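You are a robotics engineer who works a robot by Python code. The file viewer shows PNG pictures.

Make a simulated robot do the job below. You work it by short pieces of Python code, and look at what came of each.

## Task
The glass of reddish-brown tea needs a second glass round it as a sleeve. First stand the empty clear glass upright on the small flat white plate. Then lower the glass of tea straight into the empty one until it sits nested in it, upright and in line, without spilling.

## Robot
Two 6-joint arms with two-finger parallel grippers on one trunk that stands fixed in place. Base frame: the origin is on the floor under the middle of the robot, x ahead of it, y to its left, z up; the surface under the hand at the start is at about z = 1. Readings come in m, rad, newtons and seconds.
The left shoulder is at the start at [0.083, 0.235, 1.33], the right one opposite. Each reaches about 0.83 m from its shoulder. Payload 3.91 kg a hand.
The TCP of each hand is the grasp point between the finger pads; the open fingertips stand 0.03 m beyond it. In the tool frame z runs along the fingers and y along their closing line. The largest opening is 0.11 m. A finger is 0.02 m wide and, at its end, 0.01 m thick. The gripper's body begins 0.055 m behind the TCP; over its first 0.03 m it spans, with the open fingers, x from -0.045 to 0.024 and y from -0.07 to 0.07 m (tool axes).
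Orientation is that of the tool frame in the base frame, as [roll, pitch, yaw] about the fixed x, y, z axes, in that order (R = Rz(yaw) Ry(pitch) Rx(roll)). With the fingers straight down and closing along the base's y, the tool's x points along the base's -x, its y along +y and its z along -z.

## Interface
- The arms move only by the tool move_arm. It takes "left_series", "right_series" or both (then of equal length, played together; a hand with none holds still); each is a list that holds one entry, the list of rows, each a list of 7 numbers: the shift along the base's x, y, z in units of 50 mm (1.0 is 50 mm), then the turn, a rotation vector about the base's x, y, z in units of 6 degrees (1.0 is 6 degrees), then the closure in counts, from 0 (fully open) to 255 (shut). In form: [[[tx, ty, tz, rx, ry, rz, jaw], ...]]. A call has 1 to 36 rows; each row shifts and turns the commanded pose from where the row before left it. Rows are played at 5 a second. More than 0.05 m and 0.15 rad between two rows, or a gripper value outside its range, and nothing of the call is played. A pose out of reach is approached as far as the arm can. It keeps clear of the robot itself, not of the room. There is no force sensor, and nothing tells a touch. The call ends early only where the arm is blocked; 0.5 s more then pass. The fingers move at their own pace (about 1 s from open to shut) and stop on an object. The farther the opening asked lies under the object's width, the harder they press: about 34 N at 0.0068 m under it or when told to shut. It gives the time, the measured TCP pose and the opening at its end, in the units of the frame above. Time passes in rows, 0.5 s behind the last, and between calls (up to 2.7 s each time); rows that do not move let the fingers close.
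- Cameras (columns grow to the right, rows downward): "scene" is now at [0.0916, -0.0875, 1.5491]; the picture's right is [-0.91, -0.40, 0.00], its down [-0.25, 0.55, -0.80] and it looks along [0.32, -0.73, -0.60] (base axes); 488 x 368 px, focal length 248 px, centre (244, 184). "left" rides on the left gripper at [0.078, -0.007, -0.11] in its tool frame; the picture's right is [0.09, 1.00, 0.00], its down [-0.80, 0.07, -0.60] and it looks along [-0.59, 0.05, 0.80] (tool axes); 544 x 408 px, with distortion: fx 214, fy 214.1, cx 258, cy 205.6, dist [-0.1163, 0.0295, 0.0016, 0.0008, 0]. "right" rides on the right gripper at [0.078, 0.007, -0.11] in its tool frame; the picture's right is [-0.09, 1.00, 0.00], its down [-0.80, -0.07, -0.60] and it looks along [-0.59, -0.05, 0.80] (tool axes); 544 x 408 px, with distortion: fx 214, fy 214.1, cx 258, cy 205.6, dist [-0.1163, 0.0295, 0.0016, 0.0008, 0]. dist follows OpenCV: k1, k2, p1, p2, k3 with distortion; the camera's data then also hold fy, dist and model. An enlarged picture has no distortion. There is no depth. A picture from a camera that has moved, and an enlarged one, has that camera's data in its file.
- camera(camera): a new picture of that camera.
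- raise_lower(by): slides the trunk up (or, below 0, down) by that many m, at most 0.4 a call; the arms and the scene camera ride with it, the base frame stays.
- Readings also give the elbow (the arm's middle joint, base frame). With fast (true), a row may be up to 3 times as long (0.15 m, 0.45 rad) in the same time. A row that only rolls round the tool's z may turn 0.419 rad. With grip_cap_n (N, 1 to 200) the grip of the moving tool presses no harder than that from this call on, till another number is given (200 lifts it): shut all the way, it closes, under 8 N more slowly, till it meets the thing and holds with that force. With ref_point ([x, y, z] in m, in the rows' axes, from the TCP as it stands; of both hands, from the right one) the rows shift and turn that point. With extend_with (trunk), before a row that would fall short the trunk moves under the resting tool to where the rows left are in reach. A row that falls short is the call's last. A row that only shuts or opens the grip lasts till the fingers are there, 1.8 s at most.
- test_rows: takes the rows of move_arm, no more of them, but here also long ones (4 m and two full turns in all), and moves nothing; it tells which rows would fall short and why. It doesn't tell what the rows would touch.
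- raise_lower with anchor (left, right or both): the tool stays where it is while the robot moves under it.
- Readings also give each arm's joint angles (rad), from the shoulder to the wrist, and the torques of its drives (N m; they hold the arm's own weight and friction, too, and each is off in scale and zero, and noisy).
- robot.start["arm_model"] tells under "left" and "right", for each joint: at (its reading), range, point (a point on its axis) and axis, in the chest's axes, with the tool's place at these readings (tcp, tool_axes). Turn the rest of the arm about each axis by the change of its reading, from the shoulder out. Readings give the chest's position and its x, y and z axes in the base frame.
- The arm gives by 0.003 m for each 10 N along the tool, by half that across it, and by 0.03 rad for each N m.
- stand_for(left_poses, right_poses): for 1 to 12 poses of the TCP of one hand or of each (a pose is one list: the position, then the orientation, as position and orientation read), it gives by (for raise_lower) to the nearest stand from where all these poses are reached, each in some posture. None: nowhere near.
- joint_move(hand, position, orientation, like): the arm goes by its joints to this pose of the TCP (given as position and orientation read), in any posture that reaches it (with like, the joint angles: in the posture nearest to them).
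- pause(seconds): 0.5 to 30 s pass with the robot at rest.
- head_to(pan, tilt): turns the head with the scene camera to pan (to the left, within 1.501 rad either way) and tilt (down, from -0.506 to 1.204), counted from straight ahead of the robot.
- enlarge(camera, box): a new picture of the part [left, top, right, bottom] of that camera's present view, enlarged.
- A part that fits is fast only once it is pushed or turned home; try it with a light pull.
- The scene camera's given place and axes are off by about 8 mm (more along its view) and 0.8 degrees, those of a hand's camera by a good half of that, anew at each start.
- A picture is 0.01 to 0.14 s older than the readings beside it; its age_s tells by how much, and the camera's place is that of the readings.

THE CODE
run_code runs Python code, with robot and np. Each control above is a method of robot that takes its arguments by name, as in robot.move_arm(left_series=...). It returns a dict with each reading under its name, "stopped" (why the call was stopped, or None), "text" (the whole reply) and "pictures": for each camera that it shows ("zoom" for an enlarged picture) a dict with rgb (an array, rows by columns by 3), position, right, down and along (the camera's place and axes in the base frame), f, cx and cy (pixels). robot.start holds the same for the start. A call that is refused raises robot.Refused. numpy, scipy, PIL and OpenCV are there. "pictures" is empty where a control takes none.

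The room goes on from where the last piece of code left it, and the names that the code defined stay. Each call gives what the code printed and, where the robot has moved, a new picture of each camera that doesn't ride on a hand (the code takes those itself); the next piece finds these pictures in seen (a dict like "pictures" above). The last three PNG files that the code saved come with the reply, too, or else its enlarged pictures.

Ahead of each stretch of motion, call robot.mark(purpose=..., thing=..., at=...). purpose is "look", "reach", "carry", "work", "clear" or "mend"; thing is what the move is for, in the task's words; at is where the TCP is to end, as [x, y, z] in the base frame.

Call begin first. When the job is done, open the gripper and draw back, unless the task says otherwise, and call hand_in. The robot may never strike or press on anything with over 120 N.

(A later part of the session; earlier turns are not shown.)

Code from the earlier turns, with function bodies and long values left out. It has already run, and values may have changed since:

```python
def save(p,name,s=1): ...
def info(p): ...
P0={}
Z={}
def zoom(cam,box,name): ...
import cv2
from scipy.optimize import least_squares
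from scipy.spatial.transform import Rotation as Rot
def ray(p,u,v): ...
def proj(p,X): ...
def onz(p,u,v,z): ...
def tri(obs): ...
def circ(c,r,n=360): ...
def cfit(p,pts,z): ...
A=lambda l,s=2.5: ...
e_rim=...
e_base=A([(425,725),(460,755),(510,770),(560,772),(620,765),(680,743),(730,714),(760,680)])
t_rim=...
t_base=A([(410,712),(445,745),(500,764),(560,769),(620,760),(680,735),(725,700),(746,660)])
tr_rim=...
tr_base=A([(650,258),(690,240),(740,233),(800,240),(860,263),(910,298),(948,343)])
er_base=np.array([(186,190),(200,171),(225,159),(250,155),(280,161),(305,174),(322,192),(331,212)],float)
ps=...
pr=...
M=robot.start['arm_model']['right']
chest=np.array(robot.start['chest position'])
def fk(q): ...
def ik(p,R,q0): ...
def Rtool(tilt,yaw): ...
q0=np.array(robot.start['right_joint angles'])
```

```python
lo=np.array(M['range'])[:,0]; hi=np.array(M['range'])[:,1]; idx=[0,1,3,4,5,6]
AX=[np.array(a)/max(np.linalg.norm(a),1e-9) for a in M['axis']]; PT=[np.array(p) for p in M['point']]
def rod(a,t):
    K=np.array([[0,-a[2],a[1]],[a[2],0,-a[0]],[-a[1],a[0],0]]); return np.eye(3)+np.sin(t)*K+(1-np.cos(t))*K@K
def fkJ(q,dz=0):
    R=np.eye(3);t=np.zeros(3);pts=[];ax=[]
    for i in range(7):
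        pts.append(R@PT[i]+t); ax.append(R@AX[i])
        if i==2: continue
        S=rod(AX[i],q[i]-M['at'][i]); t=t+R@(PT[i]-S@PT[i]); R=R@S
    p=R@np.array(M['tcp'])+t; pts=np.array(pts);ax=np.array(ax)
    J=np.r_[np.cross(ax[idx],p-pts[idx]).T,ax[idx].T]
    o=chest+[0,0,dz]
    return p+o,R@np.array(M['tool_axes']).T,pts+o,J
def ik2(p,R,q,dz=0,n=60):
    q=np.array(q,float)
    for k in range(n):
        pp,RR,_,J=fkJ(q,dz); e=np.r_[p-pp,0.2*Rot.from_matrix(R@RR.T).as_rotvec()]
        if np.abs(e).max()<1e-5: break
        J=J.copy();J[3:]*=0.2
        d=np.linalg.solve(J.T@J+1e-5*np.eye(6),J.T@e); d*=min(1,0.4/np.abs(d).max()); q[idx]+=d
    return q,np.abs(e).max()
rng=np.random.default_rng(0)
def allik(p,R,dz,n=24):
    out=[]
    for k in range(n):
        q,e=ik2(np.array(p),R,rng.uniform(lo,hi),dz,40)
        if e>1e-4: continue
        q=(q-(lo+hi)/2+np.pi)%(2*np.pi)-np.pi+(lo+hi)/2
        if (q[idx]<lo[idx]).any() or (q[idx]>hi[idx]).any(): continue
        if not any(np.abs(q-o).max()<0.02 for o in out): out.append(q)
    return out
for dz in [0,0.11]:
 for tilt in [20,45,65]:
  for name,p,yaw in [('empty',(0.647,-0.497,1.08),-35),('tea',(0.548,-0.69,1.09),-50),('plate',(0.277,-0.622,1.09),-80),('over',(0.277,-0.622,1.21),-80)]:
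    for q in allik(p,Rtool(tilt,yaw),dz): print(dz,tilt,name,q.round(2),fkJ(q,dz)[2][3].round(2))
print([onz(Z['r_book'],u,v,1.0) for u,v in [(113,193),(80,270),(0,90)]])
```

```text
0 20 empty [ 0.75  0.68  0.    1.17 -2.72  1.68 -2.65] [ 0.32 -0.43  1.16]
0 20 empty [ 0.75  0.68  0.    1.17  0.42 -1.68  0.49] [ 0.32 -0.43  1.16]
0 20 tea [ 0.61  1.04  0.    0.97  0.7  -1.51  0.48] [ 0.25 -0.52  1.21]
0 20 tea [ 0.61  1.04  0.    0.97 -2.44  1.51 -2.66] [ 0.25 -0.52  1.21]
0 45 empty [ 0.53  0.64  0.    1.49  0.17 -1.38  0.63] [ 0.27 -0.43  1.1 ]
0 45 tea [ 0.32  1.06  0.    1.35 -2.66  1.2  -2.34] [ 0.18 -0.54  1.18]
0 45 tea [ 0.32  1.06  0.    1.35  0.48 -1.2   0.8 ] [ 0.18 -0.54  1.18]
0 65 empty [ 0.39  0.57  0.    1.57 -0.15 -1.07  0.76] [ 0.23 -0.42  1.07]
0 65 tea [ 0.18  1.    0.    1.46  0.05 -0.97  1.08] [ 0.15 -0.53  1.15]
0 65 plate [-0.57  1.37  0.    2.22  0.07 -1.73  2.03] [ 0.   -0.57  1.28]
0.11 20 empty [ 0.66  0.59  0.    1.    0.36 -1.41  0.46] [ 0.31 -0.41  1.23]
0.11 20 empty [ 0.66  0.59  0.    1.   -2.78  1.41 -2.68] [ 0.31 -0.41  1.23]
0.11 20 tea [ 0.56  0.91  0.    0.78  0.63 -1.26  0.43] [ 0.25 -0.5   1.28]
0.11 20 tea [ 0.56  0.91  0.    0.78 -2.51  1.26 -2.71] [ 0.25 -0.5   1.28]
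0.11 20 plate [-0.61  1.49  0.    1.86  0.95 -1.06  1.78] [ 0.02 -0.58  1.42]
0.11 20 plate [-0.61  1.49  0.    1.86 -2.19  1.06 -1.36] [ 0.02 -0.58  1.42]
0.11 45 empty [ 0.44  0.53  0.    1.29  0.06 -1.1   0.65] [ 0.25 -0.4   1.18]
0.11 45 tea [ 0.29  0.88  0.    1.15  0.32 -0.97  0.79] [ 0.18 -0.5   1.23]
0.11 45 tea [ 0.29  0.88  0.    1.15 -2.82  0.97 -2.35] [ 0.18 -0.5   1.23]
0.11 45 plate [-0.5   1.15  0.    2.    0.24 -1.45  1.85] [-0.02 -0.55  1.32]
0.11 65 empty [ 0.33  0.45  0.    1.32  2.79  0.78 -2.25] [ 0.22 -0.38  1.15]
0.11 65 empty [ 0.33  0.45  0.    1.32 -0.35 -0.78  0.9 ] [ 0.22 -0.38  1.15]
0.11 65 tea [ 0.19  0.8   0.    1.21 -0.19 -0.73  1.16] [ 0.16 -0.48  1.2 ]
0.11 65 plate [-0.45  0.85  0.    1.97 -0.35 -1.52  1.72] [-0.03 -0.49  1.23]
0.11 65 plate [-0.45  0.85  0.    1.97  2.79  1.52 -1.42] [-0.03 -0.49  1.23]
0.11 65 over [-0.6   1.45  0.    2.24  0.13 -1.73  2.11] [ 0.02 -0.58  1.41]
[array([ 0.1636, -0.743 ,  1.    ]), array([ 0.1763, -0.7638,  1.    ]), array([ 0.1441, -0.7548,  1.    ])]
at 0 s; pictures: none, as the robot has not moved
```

```python
seed=np.array([-0.3,0.9,0,1.9,0,-1.5,1.7])
for dz in [0.08,0.11]:
 for tilt in [45,55,65,75,85]:
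  for yaw in [-60,-75,-90,-105,-120]:
    s=''
    for name,p in [('plate',(0.277,-0.622,1.09)),('over',(0.277,-0.622,1.205))]:
        q,e=ik2(np.array(p),Rtool(tilt,yaw),seed,dz)
        s+=f" | {name} "+(f"{q[idx].round(2)} el {fkJ(q,dz)[2][3].round(2)}" if e<1e-4 else 'none')
    print(dz,tilt,yaw,s)
```

```text
0.08 45 -60  | plate [-0.83  1.53  2.08  0.2  -1.04  2.06] el [ 0.01 -0.58  1.42] | over none
0.08 45 -75  | plate [-0.62  1.36  2.08  0.33 -1.35  1.97] el [-0.   -0.57  1.36] | over none
0.08 45 -90  | plate [-0.44  1.23  2.03  0.37 -1.62  1.98] el [ 0.01 -0.56  1.3 ] | over none
0.08 45 -105  | plate [-0.29  1.14  1.95  0.39 -1.85  2.04] el [ 0.03 -0.55  1.27] | over none
0.08 45 -120  | plate [-0.17  1.08  1.83  0.42 -2.03  2.14] el [ 0.06 -0.54  1.24] | over [-0.25  1.56  1.98  0.96 -1.96  2.4 ] el [ 0.07 -0.59  1.4 ]
0.08 55 -60  | plate [-0.75  1.3   2.1  -0.05 -1.18  1.95] el [-0.04 -0.56  1.35] | over none
0.08 55 -75  | plate [-0.56  1.16  2.09  0.03 -1.47  1.87] el [-0.03 -0.55  1.29] | over none
0.08 55 -90  | plate [-0.39  1.05  2.03  0.05 -1.74  1.86] el [-0.   -0.54  1.25] | over none
0.08 55 -105  | plate [-0.24  0.98  1.94  0.06 -1.96  1.9 ] el [ 0.03 -0.53  1.22] | over [-0.31  1.49  2.12  0.63 -1.99  2.23] el [ 0.06 -0.58  1.38]
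0.08 55 -120  | plate [-0.12  0.94  1.81  0.09 -2.13  1.98] el [ 0.07 -0.52  1.2 ] | over [-0.12  1.32  1.98  0.56 -2.26  2.19] el [ 0.08 -0.57  1.32]
0.08 65 -60  | plate [-0.7   1.11  2.08 -0.32 -1.22  1.87] el [-0.06 -0.54  1.3 ] | over none
0.08 65 -75  | plate [-0.52  0.99  2.07 -0.27 -1.51  1.77] el [-0.04 -0.52  1.24] | over none
0.08 65 -90  | plate [-0.36  0.9   2.01 -0.27 -1.77  1.74] el [-0.01 -0.51  1.2 ] | over [-0.46  1.47  2.23  0.28 -1.92  2.12] el [ 0.04 -0.58  1.38]
0.08 65 -105  | plate [-0.21  0.84  1.9  -0.27 -1.98  1.76] el [ 0.03 -0.5   1.18] | over [-0.22  1.25  2.11  0.19 -2.2   1.95] el [ 0.05 -0.57  1.3 ]
0.08 65 -120  | plate [-0.09  0.82  1.76 -0.25 -2.16  1.83] el [ 0.07 -0.49  1.17] | over [-0.06  1.14  1.97  0.11 -2.39  1.91] el [ 0.08 -0.55  1.26]
0.08 75 -60  | plate [-0.66  0.95  2.03 -0.6  -1.2   1.85] el [-0.08 -0.51  1.25] | over none
0.08 75 -75  | plate [-0.5   0.84  2.02 -0.56 -1.48  1.73] el [-0.05 -0.49  1.2 ] | over [-0.66  1.45  2.28 -0.09 -1.76  2.09] el [ 0.01 -0.58  1.38]
0.08 75 -90  | plate [-0.34  0.77  1.95 -0.56 -1.73  1.67] el [-0.01 -0.48  1.17] | over [-0.38  1.21  2.21 -0.14 -2.02  1.82] el [ 0.02 -0.56  1.29]
0.08 75 -105  | plate [-0.2   0.73  1.84 -0.57 -1.95  1.67] el [ 0.04 -0.47  1.15] | over [-0.19  1.07  2.09 -0.24 -2.23  1.68] el [ 0.05 -0.54  1.24]
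0.08 75 -120  | plate [-0.07  0.72  1.69 -0.55 -2.14  1.71] el [ 0.08 -0.47  1.15] | over [-0.04  1.    1.93 -0.33 -2.4   1.63] el [ 0.09 -0.53  1.22]
0.08 85 -60  | plate [-0.62  0.82  1.95 -0.88 -1.17  1.9 ] el [-0.09 -0.48  1.22] | over [-0.85  1.41  2.24 -0.51 -1.56  2.15] el [-0.03 -0.57  1.39]
0.08 85 -75  | plate [-0.48  0.73  1.94 -0.83 -1.42  1.75] el [-0.05 -0.46  1.18] | over [-0.58  1.19  2.23 -0.46 -1.76  1.84] el [-0.03 -0.55  1.3 ]
0.08 85 -90  | plate [-0.33  0.67  1.87 -0.83 -1.67  1.66] el [-0.01 -0.45  1.15] | over [-0.36  1.03  2.16 -0.51 -1.98  1.63] el [ 0.   -0.53  1.24]
0.08 85 -105  | plate [-0.19  0.65  1.75 -0.83 -1.89  1.63] el [ 0.04 -0.45  1.13] | over [-0.18  0.94  2.04 -0.61 -2.16  1.51] el [ 0.05 -0.52  1.2 ]
0.08 85 -120  | plate [-0.05  0.65  1.6  -0.81 -2.09  1.65] el [ 0.08 -0.45  1.13] | over [-0.04  0.89  1.88 -0.68 -2.33  1.44] el [ 0.09 -0.51  1.19]
0.11 45 -60  | plate [-0.71  1.3   2.02  0.16 -1.07  1.83] el [-0.03 -0.56  1.38] | over none
0.11 45 -75  | plate [-0.55  1.19  2.02  0.23 -1.36  1.84] el [-0.02 -0.55  1.33] | over none
0.11 45 -90  | plate [-0.4   1.09  1.97  0.26 -1.61  1.89] el [-0.   -0.54  1.29] | over none
0.11 45 -105  | plate [-0.27  1.03  1.89  0.28 -1.82  1.98] el [ 0.03 -0.53  1.26] | over [-0.42  1.6   2.06  0.82 -1.73  2.32] el [ 0.06 -0.58  1.45]
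0.11 45 -120  | plate [-0.16  0.99  1.78  0.31 -1.99  2.09] el [ 0.06 -0.53  1.25] | over [-0.21  1.4   1.95  0.8  -2.03  2.33] el [ 0.07 -0.58  1.38]
0.11 55 -60  | plate [-0.67  1.13  2.03 -0.11 -1.14  1.8 ] el [-0.05 -0.54  1.33] | over none
0.11 55 -75  | plate [-0.52  1.03  2.02 -0.06 -1.43  1.78] el [-0.04 -0.53  1.28] | over none
0.11 55 -90  | plate [-0.37  0.94  1.96 -0.05 -1.69  1.8 ] el [-0.01 -0.52  1.25] | over [-0.52  1.55  2.18  0.48 -1.72  2.22] el [ 0.04 -0.58  1.44]
0.11 55 -105  | plate [-0.24  0.89  1.87 -0.04 -1.9   1.86] el [ 0.03 -0.51  1.22] | over [-0.28  1.32  2.08  0.45 -2.04  2.11] el [ 0.05 -0.57  1.35]
0.11 55 -120  | plate [-0.11  0.86  1.74 -0.   -2.07  1.96] el [ 0.06 -0.5   1.21] | over [-0.12  1.2   1.95  0.42 -2.25  2.12] el [ 0.07 -0.56  1.31]
0.11 65 -60  | plate [-0.65  0.97  2.   -0.4  -1.15  1.79] el [-0.07 -0.51  1.29] | over none
0.11 65 -75  | plate [-0.5   0.88  1.99 -0.35 -1.43  1.73] el [-0.05 -0.5   1.24] | over [-0.69  1.51  2.25  0.09 -1.63  2.16] el [ 0.02 -0.58  1.43]
0.11 65 -90  | plate [-0.35  0.81  1.93 -0.35 -1.69  1.72] el [-0.01 -0.48  1.21] | over [-0.41  1.26  2.18  0.09 -1.92  1.95] el [ 0.02 -0.57  1.34]
0.11 65 -105  | plate [-0.21  0.77  1.82 -0.35 -1.91  1.76] el [ 0.03 -0.48  1.19] | over [-0.22  1.12  2.07  0.04 -2.16  1.87] el [ 0.05 -0.55  1.29]
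0.11 65 -120  | plate [-0.08  0.76  1.68 -0.31 -2.09  1.84] el [ 0.07 -0.48  1.18] | over [-0.07  1.05  1.92 -0.01 -2.35  1.86] el [ 0.08 -0.54  1.26]
0.11 75 -60  | plate [-0.62  0.84  1.94 -0.68 -1.12  1.83] el [-0.08 -0.48  1.25] | over [-0.86  1.45  2.23 -0.34 -1.46  2.18] el [-0.02 -0.57  1.43]
0.11 75 -75  | plate [-0.48  0.75  1.93 -0.64 -1.39  1.73] el [-0.05 -0.47  1.21] | over [-0.59  1.22  2.22 -0.26 -1.7   1.9 ] el [-0.02 -0.56  1.34]
0.11 75 -90  | plate [-0.33  0.69  1.86 -0.63 -1.65  1.69] el [-0.01 -0.46  1.18] | over [-0.37  1.07  2.15 -0.29 -1.95  1.73] el [ 0.01 -0.54  1.28]
0.11 75 -105  | plate [-0.19  0.67  1.75 -0.62 -1.87  1.7 ] el [ 0.04 -0.45  1.17] | over [-0.19  0.97  2.03 -0.36 -2.16  1.65] el [ 0.04 -0.52  1.24]
0.11 75 -120  | plate [-0.06  0.67  1.6  -0.59 -2.07  1.76] el [ 0.08 -0.45  1.16] | over [-0.05  0.92  1.88 -0.41 -2.33  1.63] el [ 0.08 -0.51  1.23]
0.11 85 -60  | plate [-0.59  0.73  1.85 -0.97 -1.1   1.92] el [-0.08 -0.46  1.22] | over [-0.76  1.19  2.18 -0.63 -1.44  2.  ] el [-0.06 -0.55  1.35]
0.11 85 -75  | plate [-0.46  0.66  1.84 -0.9  -1.35  1.78] el [-0.05 -0.44  1.19] | over [-0.54  1.03  2.17 -0.58 -1.67  1.76] el [-0.04 -0.53  1.29]
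0.11 85 -90  | plate [-0.32  0.61  1.77 -0.88 -1.6   1.71] el [-0.01 -0.43  1.16] | over [-0.35  0.92  2.09 -0.62 -1.89  1.61] el [-0.   -0.51  1.24]
0.11 85 -105  | plate [-0.18  0.59  1.66 -0.87 -1.83  1.69] el [ 0.04 -0.43  1.15] | over [-0.19  0.85  1.97 -0.68 -2.09  1.52] el [ 0.04 -0.5   1.21]
0.11 85 -120  | plate [-0.04  0.6   1.5  -0.82 -2.03  1.72] el [ 0.09 -0.43  1.15] | over [-0.05  0.82  1.82 -0.73 -2.27  1.49] el [ 0.08 -0.49  1.2 ]
at 0 s; pictures: none, as the robot has not moved
```

```python
TILT=70
def rpy(R): return Rot.from_matrix(R).as_euler('xyz').tolist()
Re=Rtool(TILT,-35); Rp=Rtool(TILT,-78); Rt=Rtool(TILT,-52)
E=np.array([0.655,-0.50,1.083]); T_=np.array([0.556,-0.697,1.083]); PL=np.array([0.279,-0.625,1.09])
pre=E-0.115*Re[:,2]+[0,0,0.02]
print(robot.stand_for(right_poses=[list(pre)+rpy(Re),list(E)+rpy(Re),list(PL)+rpy(Rp),list(T_)+rpy(Rt),list(PL+[0,0,0.11])+rpy(Rp)])['text'])
qpre,e=ik2(pre,Re,[0.3,0.45,0,1.4,-0.3,-0.8,0.9],0.11); print(pre,qpre,e)
for s in np.linspace(0,1,11):
    q=q0+(qpre-q0)*s; p,R,pts,_=fkJ(q,0.11); print(round(s,1),'tcp',p.round(3),'z',R[:,2].round(2),'wrist',pts[5].round(2),'elbow',pts[3].round(2))
for nm,p,R in [('E',E,Re),('PL',PL,Rp),('PLback',PL-0.09*Rp[:,2],Rp),('PLup',PL+[0,0,0.08],Rp),('preT',T_-0.1*Rt[:,2],Rt),('T',T_,Rt),('Tup',T_+[0,0,0.11],Rt),('over',PL+[0,0,0.11],Rp),('end',PL+[0,0,0.04]-0.09*Rp[:,2],Rp)]:
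    q,e=ik2(p,R,[0,0.8,0,1.7,-0.3,-1.2,1.3],0.11); print(nm,q.round(2),round(e,4),fkJ(q,0.11)[2][3].round(2))
```

```text
by: 0.1
[ 0.5665 -0.438   1.1423] [ 0.1234  0.386   0.      1.8373 -0.4317 -1.0241  0.8385] 3.714321896719497e-07
0.0 tcp [ 0.325 -0.354  1.431] z [ 0. -0. -1.] wrist [ 0.32 -0.35  1.62] elbow [ 0.07 -0.47  1.7 ]
0.1 tcp [ 0.367 -0.389  1.411] z [ 0.17 -0.01 -0.99] wrist [ 0.34 -0.39  1.6 ] elbow [ 0.08 -0.52  1.65]
0.2 tcp [ 0.41  -0.42   1.389] z [ 0.33 -0.02 -0.94] wrist [ 0.35 -0.42  1.57] elbow [ 0.09 -0.55  1.59]
0.3 tcp [ 0.451 -0.446  1.364] z [ 0.49 -0.04 -0.87] wrist [ 0.36 -0.44  1.53] elbow [ 0.1  -0.58  1.52]
0.4 tcp [ 0.488 -0.467  1.338] z [ 0.61 -0.07 -0.79] wrist [ 0.37 -0.45  1.49] elbow [ 0.11 -0.58  1.45]
0.5 tcp [ 0.518 -0.482  1.308] z [ 0.71 -0.12 -0.69] wrist [ 0.38 -0.46  1.44] elbow [ 0.12 -0.58  1.38]
0.6 tcp [ 0.541 -0.492  1.275] z [ 0.78 -0.19 -0.6 ] wrist [ 0.39 -0.46  1.39] elbow [ 0.13 -0.56  1.31]
0.7 tcp [ 0.557 -0.494  1.241] z [ 0.82 -0.27 -0.51] wrist [ 0.4  -0.44  1.34] elbow [ 0.14 -0.53  1.25]
0.8 tcp [ 0.566 -0.486  1.205] z [ 0.82 -0.36 -0.44] wrist [ 0.41 -0.42  1.29] elbow [ 0.14 -0.48  1.2 ]
0.9 tcp [ 0.569 -0.468  1.172] z [ 0.8  -0.45 -0.39] wrist [ 0.42 -0.38  1.24] elbow [ 0.14 -0.43  1.15]
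1.0 tcp [ 0.566 -0.438  1.142] z [ 0.77 -0.54 -0.34] wrist [ 0.42 -0.34  1.21] elbow [ 0.14 -0.37  1.12]
E [ 0.34  0.44  0.    1.27 -0.49 -0.69  1.  ] 0.0 [ 0.22 -0.38  1.15]
PL [-0.45  0.8   0.    1.94 -0.49 -1.46  1.71] 0.0 [-0.04 -0.48  1.22]
PLback [-0.47  0.6   0.    2.22 -0.67 -1.62  1.5 ] 0.0 [-0.06 -0.43  1.18]
PLup [-0.52  1.11  0.    2.15 -0.23 -1.67  1.82] 0.0 [-0.02 -0.54  1.3 ]
preT [-0.01  0.77  0.    1.62 -0.36 -1.    1.29] 0.0 [ 0.1  -0.48  1.19]
T [ 0.23  0.75  0.    1.11 -0.41 -0.67  1.31] 0.0 [ 0.17 -0.47  1.2 ]
Tup [ 0.21  0.93  0.    1.39 -0.12 -0.92  1.15] 0.0 [ 0.16 -0.51  1.24]
over [-0.56  1.28  0.    2.21 -0.1  -1.73  1.94] 0.0 [-0.01 -0.57  1.36]
end [-0.47  0.72  0.    2.33 -0.57 -1.77  1.49] 0.0 [-0.05 -0.46  1.2 ]
at 0 s; pictures: scene
```

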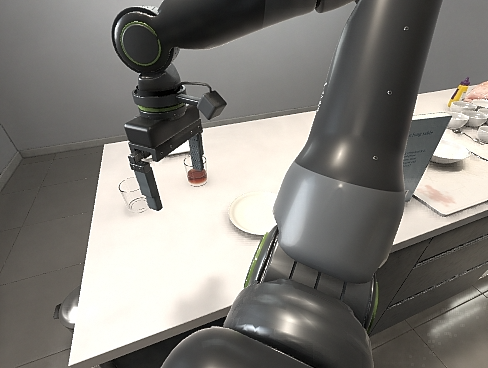

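```python
robot.mark(purpose='reach',thing='empty clear glass',at=[0.645,-0.493,1.087])
r=robot.raise_lower(by=0.11); print(r['text'])
zoom('scene',[105,190,165,240],'s1_empty')
zoom('scene',[165,165,225,215],'s1_tea')
r=robot.camera(camera='right'); P1=r['pictures']['right']; R1=r; save(P1,'right1.png',2)
```

```text
time_s: 1.9
left_position: [0.3104, 0.3185, 1.4278]
left_orientation: [-3.142, -0.004, 3.139]
left_grip_width: 0.1101
left_joint angles: [0.173, 2.545, 0.0, 2.311, 2.485, -1.129, 0.473]
left_joint torques: [3.89, 7.29, 0.15, -6.15, 0.19, -0.12, -0.07]
left_elbow: [0.0651, 0.4317, 1.7302]
right_position: [0.3286, -0.3544, 1.4302]
right_orientation: [3.141, -0.005, -3.141]
right_grip_width: 0.1102
right_joint angles: [0.164, 2.396, 0.0, 2.218, 2.363, -1.253, 0.483]
right_joint torques: [5.28, 8.23, -0.88, -4.35, 0.09, -0.16, 0.06]
right_elbow: [0.0724, -0.4704, 1.6986]
trunk travel left (down, up): [-0.935, 0.005]
chest position: [0.0038, -0.0009, 1.4401]
chest axes: [[1.0, 0.0, -0.0024], [0.0, 1.0, 0.0003], [0.0024, -0.0003, 1.0]]
head pan, tilt: [-1.154, 0.646]
{'position': array([ 0.0924, -0.0877,  1.6589]), 'right': array([-0.9144, -0.4049,  0.002 ]), 'down': array([-0.2457,  0.5509, -0.7976]), 'along': array([ 0.3218, -0.7298, -0.6032]), 'f': 1829.0, 'cx': 1046.2, 'cy': -44.2, 'age_s': 0.017}
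(368, 488, 3)
{'position': array([ 0.0924, -0.0877,  1.6589]), 'right': array([-0.9144, -0.4049,  0.002 ]), 'down': array([-0.2457,  0.5509, -0.7976]), 'along': array([ 0.3218, -0.7298, -0.6032]), 'f': 1829.0, 'cx': 604.6, 'cy': 139.8, 'age_s': 0.017}
(368, 488, 3)
at 2 s; pictures: scene, s1_empty.png, s1_tea.png, right1.png
```

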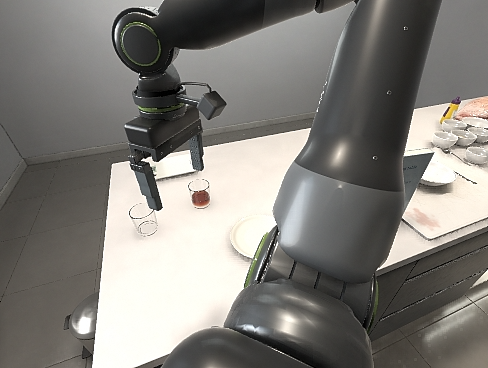

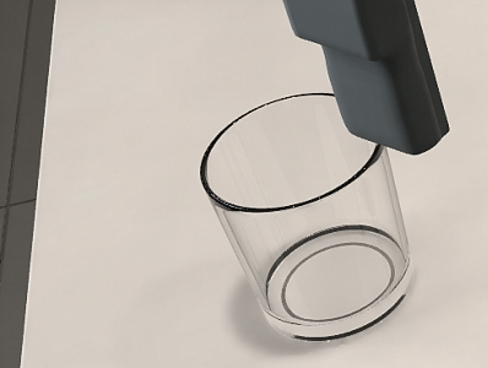

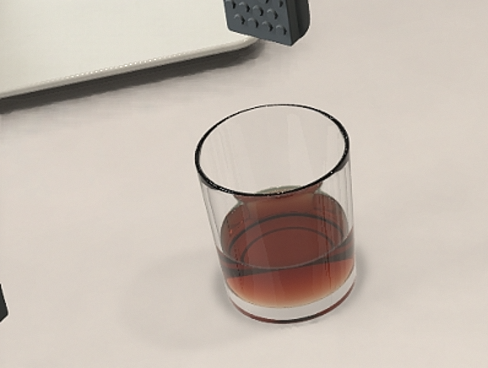

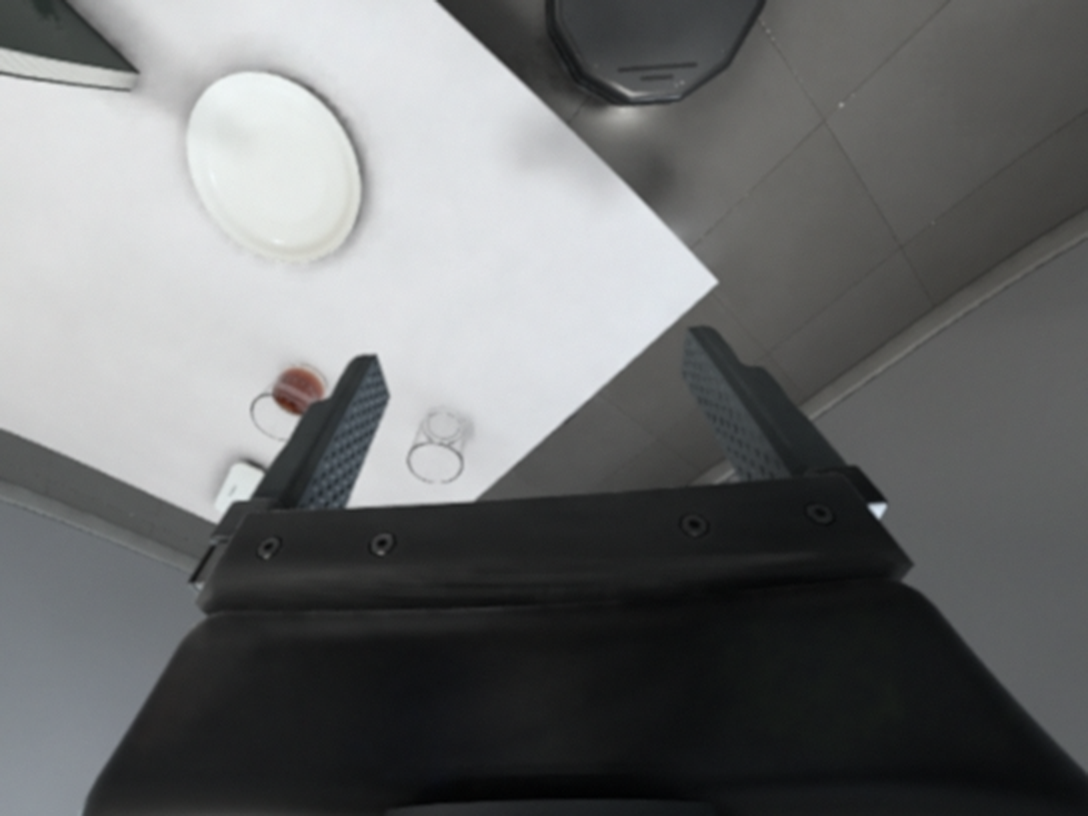

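```python
zoom('right',[175,192,265,252],'r1_empty')
zoom('right',[100,165,190,230],'r1_tea')
zoom('right',[70,22,200,142],'r1_plate')
zoom('right',[150,150,240,218],'fingerA')
zoom('right',[315,145,405,213],'fingerB')
zoom('right',[315,110,405,178],'r1_corner')
zoom('scene',[220,200,300,265],'s1_plate')
for n in ['fingerA','fingerB','r1_empty']: save(Z[n],n+'x.png',2)
```

```text
{'position': array([ 0.2518, -0.3479,  1.5395]), 'right': array([0.0865, 0.9962, 0.0003]), 'down': array([ 0.8025, -0.0699,  0.5925]), 'along': array([ 0.5903, -0.051 , -0.8055]), 'f': 1265.9, 'cx': 502.4, 'cy': 105.9, 'age_s': 0.019}
(410, 544, 3)
{'position': array([ 0.2518, -0.3479,  1.5395]), 'right': array([0.0865, 0.9962, 0.0003]), 'down': array([ 0.8025, -0.0699,  0.5925]), 'along': array([ 0.5903, -0.051 , -0.8055]), 'f': 1158.3, 'cx': 916.9, 'cy': 253.3, 'age_s': 0.019}
(410, 544, 3)
{'position': array([ 0.2518, -0.3479,  1.5395]), 'right': array([0.0865, 0.9962, 0.0003]), 'down': array([ 0.8025, -0.0699,  0.5925]), 'along': array([ 0.5903, -0.051 , -0.8055]), 'f': 607.7, 'cx': 659.5, 'cy': 593.8, 'age_s': 0.019}
(410, 544, 3)
{'position': array([ 0.2518, -0.3479,  1.5395]), 'right': array([0.0865, 0.9962, 0.0003]), 'down': array([ 0.8025, -0.0699,  0.5925]), 'along': array([ 0.5903, -0.051 , -0.8055]), 'f': 1232.9, 'cx': 647.7, 'cy': 335.1, 'age_s': 0.019}
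(410, 544, 3)
{'position': array([ 0.2518, -0.3479,  1.5395]), 'right': array([0.0865, 0.9962, 0.0003]), 'down': array([ 0.8025, -0.0699,  0.5925]), 'along': array([ 0.5903, -0.051 , -0.8055]), 'f': 1176.2, 'cx': -315.6, 'cy': 361.7, 'age_s': 0.019}
(410, 544, 3)
{'position': array([ 0.2518, -0.3479,  1.5395]), 'right': array([0.0865, 0.9962, 0.0003]), 'down': array([ 0.8025, -0.0699,  0.5925]), 'along': array([ 0.5903, -0.051 , -0.8055]), 'f': 1154.0, 'cx': -310.7, 'cy': 558.9, 'age_s': 0.019}
(410, 544, 3)
{'position': array([ 0.0924, -0.0877,  1.6589]), 'right': array([-0.9144, -0.4049,  0.002 ]), 'down': array([-0.2457,  0.5509, -0.7976]), 'along': array([ 0.3218, -0.7298, -0.6032]), 'f': 1407.0, 'cx': 153.4, 'cy': -90.6, 'age_s': 0.017}
(368, 488, 3)
at 2 s; pictures: fingerAx.png, fingerBx.png, r1_emptyx.png
```

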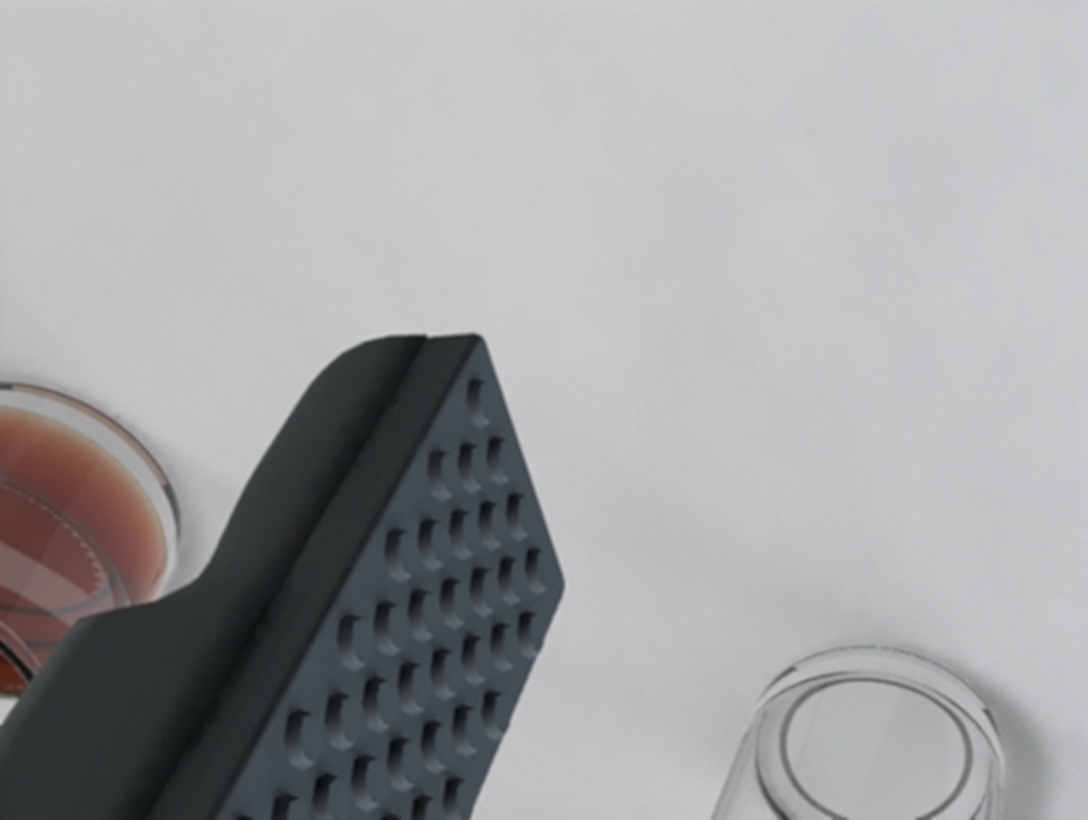

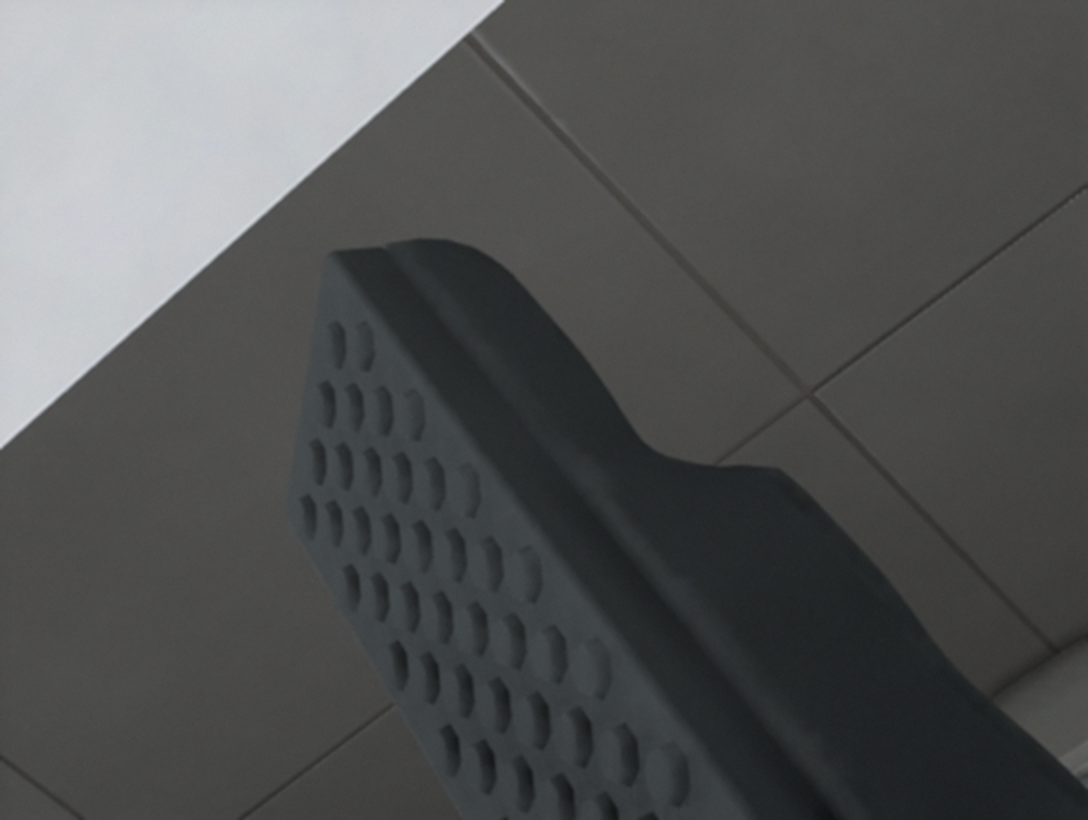

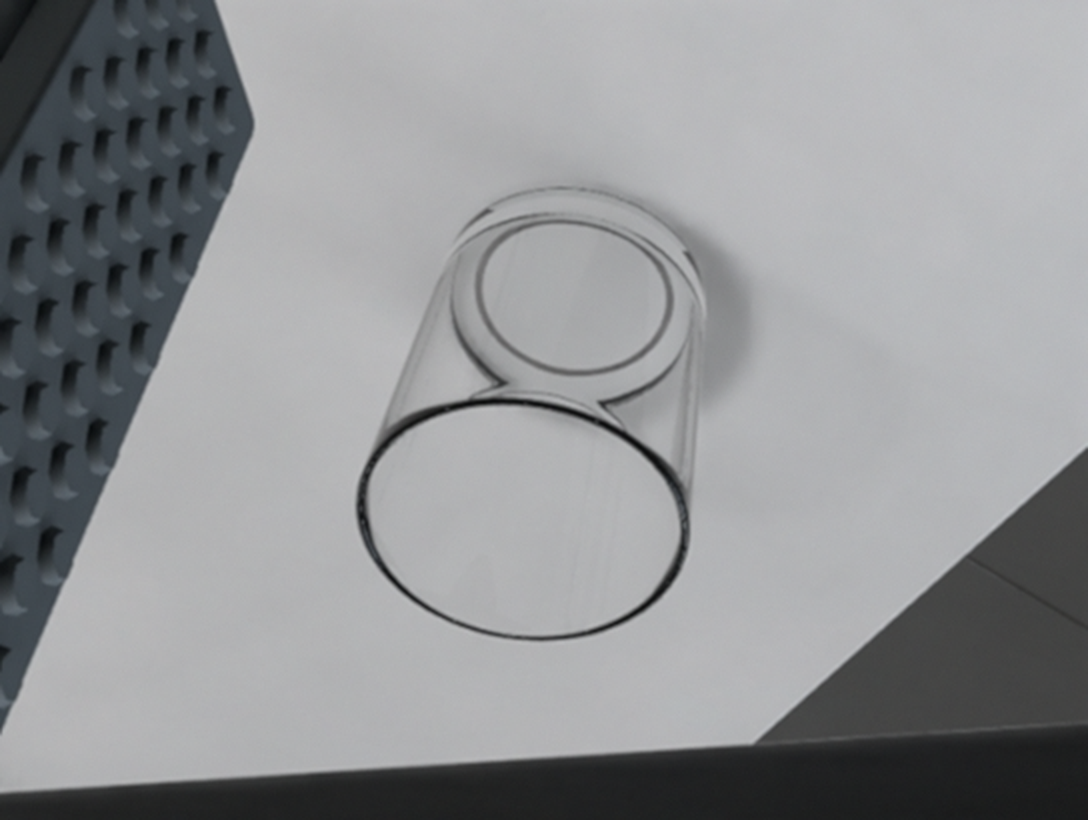

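```python
def pose(r): return np.array(r['right_position']), Rot.from_euler('xyz',r['right_orientation']).as_matrix()
p1,Rm1=pose(R1)
def totool(pic,p,R):
    o=dict(pic); o['position']=R.T@(pic['position']-p)
    for k in ['right','down','along']: o[k]=R.T@pic[k]
    return o
fA=totool(Z['fingerA'],p1,Rm1); fB=totool(Z['fingerB'],p1,Rm1)
print({k:fA[k] for k in ['position','right','down','along']})
fobs=[(fA,(0.01,-0.055,0.03),(481/2,332/2)),(fA,(-0.01,-0.055,0.03),(566/2,586/2)),(fB,(0.01,0.055,0.03),(328/2,251/2)),(fB,(-0.01,0.055,0.03),(286/2,516/2))]
for f,X,uv in fobs:
    d=ray(f,*uv); print(X,proj(f,np.array(X)),uv,f['position']+d*(0.03-f['position'][2])/d[2])
er1_rim=A([(357,508),(368,462),(400,425),(450,403),(510,397),(570,407),(630,437),(672,477),(691,525),(682,568),(650,607),(600,632),(540,641),(480,632),(420,607),(375,562)],2)
er1_base=A([(458,238),(490,207),(530,190),(565,186),(610,193),(650,213),(685,247),(702,285)],2)
for z in [1.08,1.09,1.1]: print(z,cfit(Z['r1_empty'],er1_rim,z))
for z in [0.99,1.0,1.01]: print(z,cfit(Z['r1_empty'],er1_base,z),cfit(Z['r_empty'],er_base,z))
print(tri([(P0['right'],377.5,158.5),(P1,359.3,141)]))
```

```text
Traceback (most recent call last):
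  File "code14", line 3, in <module>
    p1,Rm1=pose(R1)
           ~~~~^^^^
  File "code14", line 2, in pose
    def pose(r): return np.array(r['right_position']), Rot.from_euler('xyz',r['right_orientation']).as_matrix()
                                 ~^^^^^^^^^^^^^^^^^^
KeyError: 'right_position'
at 2 s; pictures: none, as the robot has not moved
```

```python
print(R1.keys())
p1=np.array([0.3286,-0.3544,1.4302]); Rm1=Rot.from_euler('xyz',[3.141,-0.005,-3.141]).as_matrix()
def totool(pic,p,R):
    o=dict(pic); o['position']=R.T@(pic['position']-p)
    for k in ['right','down','along']: o[k]=R.T@pic[k]
    return o
fA=totool(Z['fingerA'],p1,Rm1); fB=totool(Z['fingerB'],p1,Rm1)
print({k:fA[k] for k in ['position','right','down','along']})
p0_=np.array(robot.start['right_position']);Rm0=pose(robot.start)[1]
print({k:totool(P0['right'],p0_,Rm0)[k] for k in ['position','right','down','along']})
fobs=[(fA,(0.01,-0.055,0.03),(481/2,332/2)),(fA,(-0.01,-0.055,0.03),(566/2,586/2)),(fB,(0.01,0.055,0.03),(328/2,251/2)),(fB,(-0.01,0.055,0.03),(286/2,516/2))]
for f,X,uv in fobs:
    d=ray(f,*uv); print(X,proj(f,np.array(X)),uv,f['position']+d*(0.03-f['position'][2])/d[2])
er1_rim=A([(357,508),(368,462),(400,425),(450,403),(510,397),(570,407),(630,437),(672,477),(691,525),(682,568),(650,607),(600,632),(540,641),(480,632),(420,607),(375,562)],2)
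er1_base=A([(458,238),(490,207),(530,190),(565,186),(610,193),(650,213),(685,247),(702,285)],2)
for z in [1.08,1.09,1.1]: print(z,cfit(Z['r1_empty'],er1_rim,z))
for z in [0.99,1.0,1.01]: print(z,cfit(Z['r1_empty'],er1_base,z),cfit(Z['r_empty'],er_base,z))
print(tri([(P0['right'],377.5,158.5),(P1,359.3,141)]))
```

```text
dict_keys(['stopped', 'text', 'taken', 'pictures'])
{'position': array([ 0.0773,  0.0066, -0.1089]), 'right': array([-0.0871,  0.9961, -0.0001]), 'down': array([-0.7995, -0.07  , -0.5965]), 'along': array([-0.5943, -0.0518,  0.8025])}
{'position': array([ 0.079 ,  0.0064, -0.1095]), 'right': array([-0.0893,  0.996 ,  0.    ]), 'down': array([-0.7997, -0.0717, -0.5962]), 'along': array([-0.5938, -0.0532,  0.8028])}
(0.01, -0.055, 0.03) [[205.1332 138.1271]] (240.5, 166.0) [ 0.0057 -0.0517  0.03  ]
(-0.01, -0.055, 0.03) [[249.6034 270.5284]] (283.0, 293.0) [-0.014  -0.0515  0.03  ]
(0.01, 0.055, 0.03) [[111.0829 105.7887]] (164.0, 125.5) [0.0067 0.0621 0.03  ]
(-0.01, 0.055, 0.03) [[ 92.2932 241.6007]] (143.0, 258.0) [-0.0133  0.0623  0.03  ]
1.08 (array([ 0.6737, -0.5041,  0.0411]), np.float64(0.0005))
1.09 (array([ 0.6645, -0.5007,  0.0402]), np.float64(0.0005))
1.1 (array([ 0.6553, -0.4973,  0.0393]), np.float64(0.0005))
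0.99 (array([ 0.6706, -0.5029,  0.0348]), np.float64(0.0003)) (array([ 0.6725, -0.5042,  0.0352]), np.float64(0.0007))
1.0 (array([ 0.663 , -0.5001,  0.0342]), np.float64(0.0003)) (array([ 0.6629, -0.5007,  0.0344]), np.float64(0.0006))
1.01 (array([ 0.6553, -0.4973,  0.0335]), np.float64(0.0003)) (array([ 0.6533, -0.4971,  0.0336]), np.float64(0.0006))
(array([ 0.4617, -0.0956,  0.9947]), [np.float64(0.0007062245131820691), np.float64(0.0007062245131820494)])
at 2 s; pictures: none, as the robot has not moved
```

```python
pre=np.array([0.572,-0.443,1.135])
qpre,e=ik2(pre,Re,qpre,0.11)
r=robot.joint_move(hand='right',position=pre.tolist(),orientation=rpy(Re),like=qpre.tolist()); print(r['text']); LAST=r
P2=robot.camera(camera='right')['pictures']['right']; info(P2); save(P2,'right2.png',2)
```

```text
time_s: 6.7
left_position: [0.3102, 0.3203, 1.4293]
left_orientation: [-3.142, -0.002, 3.141]
left_grip_width: 0.1101
left_joint angles: [0.182, 2.543, 0.0, 2.307, 2.489, -1.138, 0.471]
left_joint torques: [3.43, 7.07, 0.16, -5.88, 0.08, -0.07, -0.07]
left_elbow: [0.0601, 0.4298, 1.7271]
right_position: [0.5719, -0.4436, 1.1348]
right_orientation: [-3.133, 1.22, 2.538]
right_grip_width: 0.1102
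right_joint angles: [0.124, 0.396, 0.0, 1.813, -0.429, -1.004, 0.852]
right_joint torques: [9.11, 6.19, -0.93, 5.74, -0.58, 0.54, 0.03]
right_elbow: [0.1444, -0.3709, 1.1196]
trunk travel left (down, up): [-0.935, 0.005]
chest position: [0.0025, -0.0013, 1.4374]
chest axes: [[1.0, 0.0, -0.0026], [0.0, 1.0, -0.0001], [0.0026, 0.0001, 1.0]]
head pan, tilt: [-1.154, 0.646]
{'position': array([ 0.4701, -0.3622,  1.0981]), 'right': array([0.5978, 0.7976, 0.08  ]), 'down': array([-0.2703,  0.1065,  0.9569]), 'along': array([ 0.7548, -0.5936,  0.2793]), 'f': 214.0, 'cx': 258.0, 'cy': 205.6, 'fy': 214.1, 'dist': array([-0.1163,  0.0295,  0.0016,  0.0008,  0.    ]), 'model': 'radial', 'age_s': 0.03}
at 7 s; pictures: scene, right2.png
```

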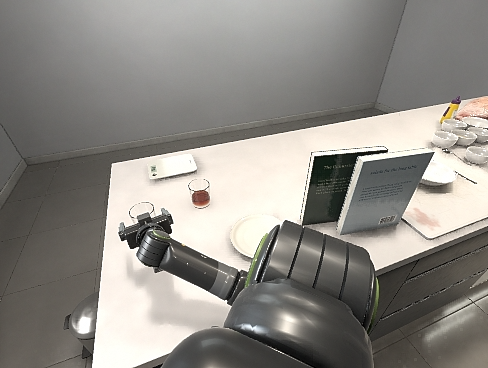

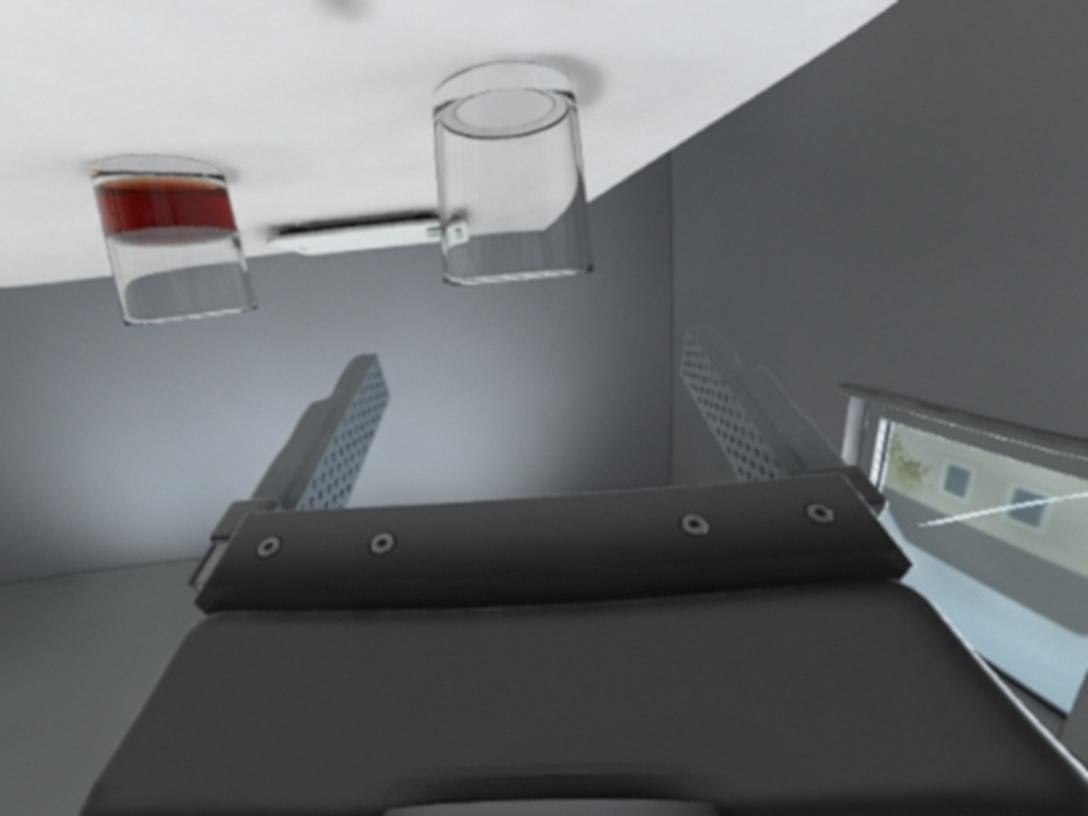

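```python
zoom('scene',[138,138,208,190],'s2_white')
zoom('scene',[220,200,300,265],'s2_plate')
zoom('scene',[290,90,488,250],'s2_right')
```

```text
{'position': array([ 0.0928, -0.087 ,  1.6571]), 'right': array([-0.9144, -0.4049,  0.0024]), 'down': array([-0.2459,  0.5506, -0.7978]), 'along': array([ 0.3217, -0.73  , -0.603 ]), 'f': 1732.5, 'cx': 739.0, 'cy': 323.4, 'age_s': 0.028}
(368, 488, 3)
{'position': array([ 0.0928, -0.087 ,  1.6571]), 'right': array([-0.9144, -0.4049,  0.0024]), 'down': array([-0.2459,  0.5506, -0.7978]), 'along': array([ 0.3217, -0.73  , -0.603 ]), 'f': 1407.0, 'cx': 153.4, 'cy': -90.6, 'age_s': 0.028}
(368, 488, 3)
{'position': array([ 0.0928, -0.087 ,  1.6571]), 'right': array([-0.9144, -0.4049,  0.0024]), 'down': array([-0.2459,  0.5506, -0.7978]), 'along': array([ 0.3217, -0.73  , -0.603 ]), 'f': 571.6, 'cx': -73.2, 'cy': 216.2, 'age_s': 0.028}
(368, 488, 3)
at 7 s; pictures: s2_white.png, s2_plate.png, s2_right.png
```

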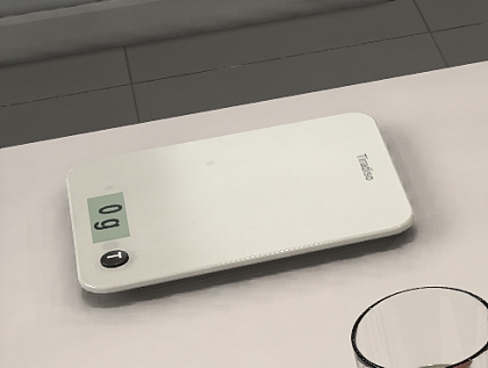

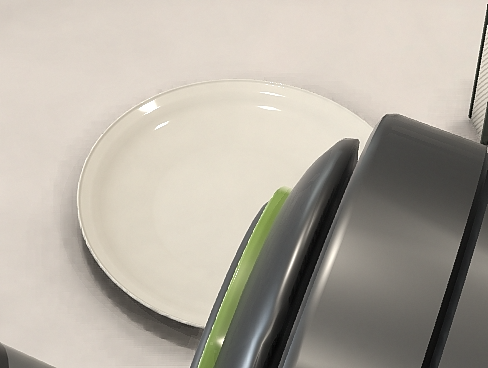

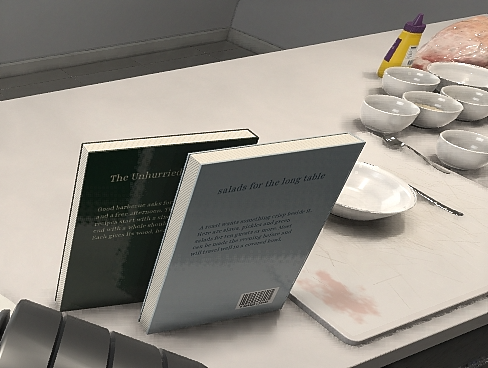

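```python
zoom('right',[175,22,340,150],'r2_empty')
zoom('right',[25,68,150,168],'r2_tea')
zoom('scene',[112,195,182,260],'s2_hand')
for n in ['r2_empty','r2_tea','s2_hand']: save(Z[n],n+'.png',2.5)
```

```text
{'position': array([ 0.4701, -0.3622,  1.0981]), 'right': array([0.5978, 0.7976, 0.08  ]), 'down': array([-0.2703,  0.1065,  0.9569]), 'along': array([ 0.7548, -0.5936,  0.2793]), 'f': 595.5, 'cx': 274.3, 'cy': 565.6, 'age_s': 0.03}
(410, 544, 3)
{'position': array([ 0.4701, -0.3622,  1.0981]), 'right': array([0.5978, 0.7976, 0.08  ]), 'down': array([-0.2703,  0.1065,  0.9569]), 'along': array([ 0.7548, -0.5936,  0.2793]), 'f': 743.7, 'cx': 926.4, 'cy': 545.0, 'age_s': 0.03}
(410, 544, 3)
{'position': array([ 0.0928, -0.087 ,  1.6571]), 'right': array([-0.9144, -0.4049,  0.0024]), 'down': array([-0.2459,  0.5506, -0.7978]), 'along': array([ 0.3217, -0.73  , -0.603 ]), 'f': 1407.0, 'cx': 793.2, 'cy': -62.3, 'age_s': 0.028}
(368, 488, 3)
at 7 s; pictures: r2_empty.png, r2_tea.png, s2_hand.png
```

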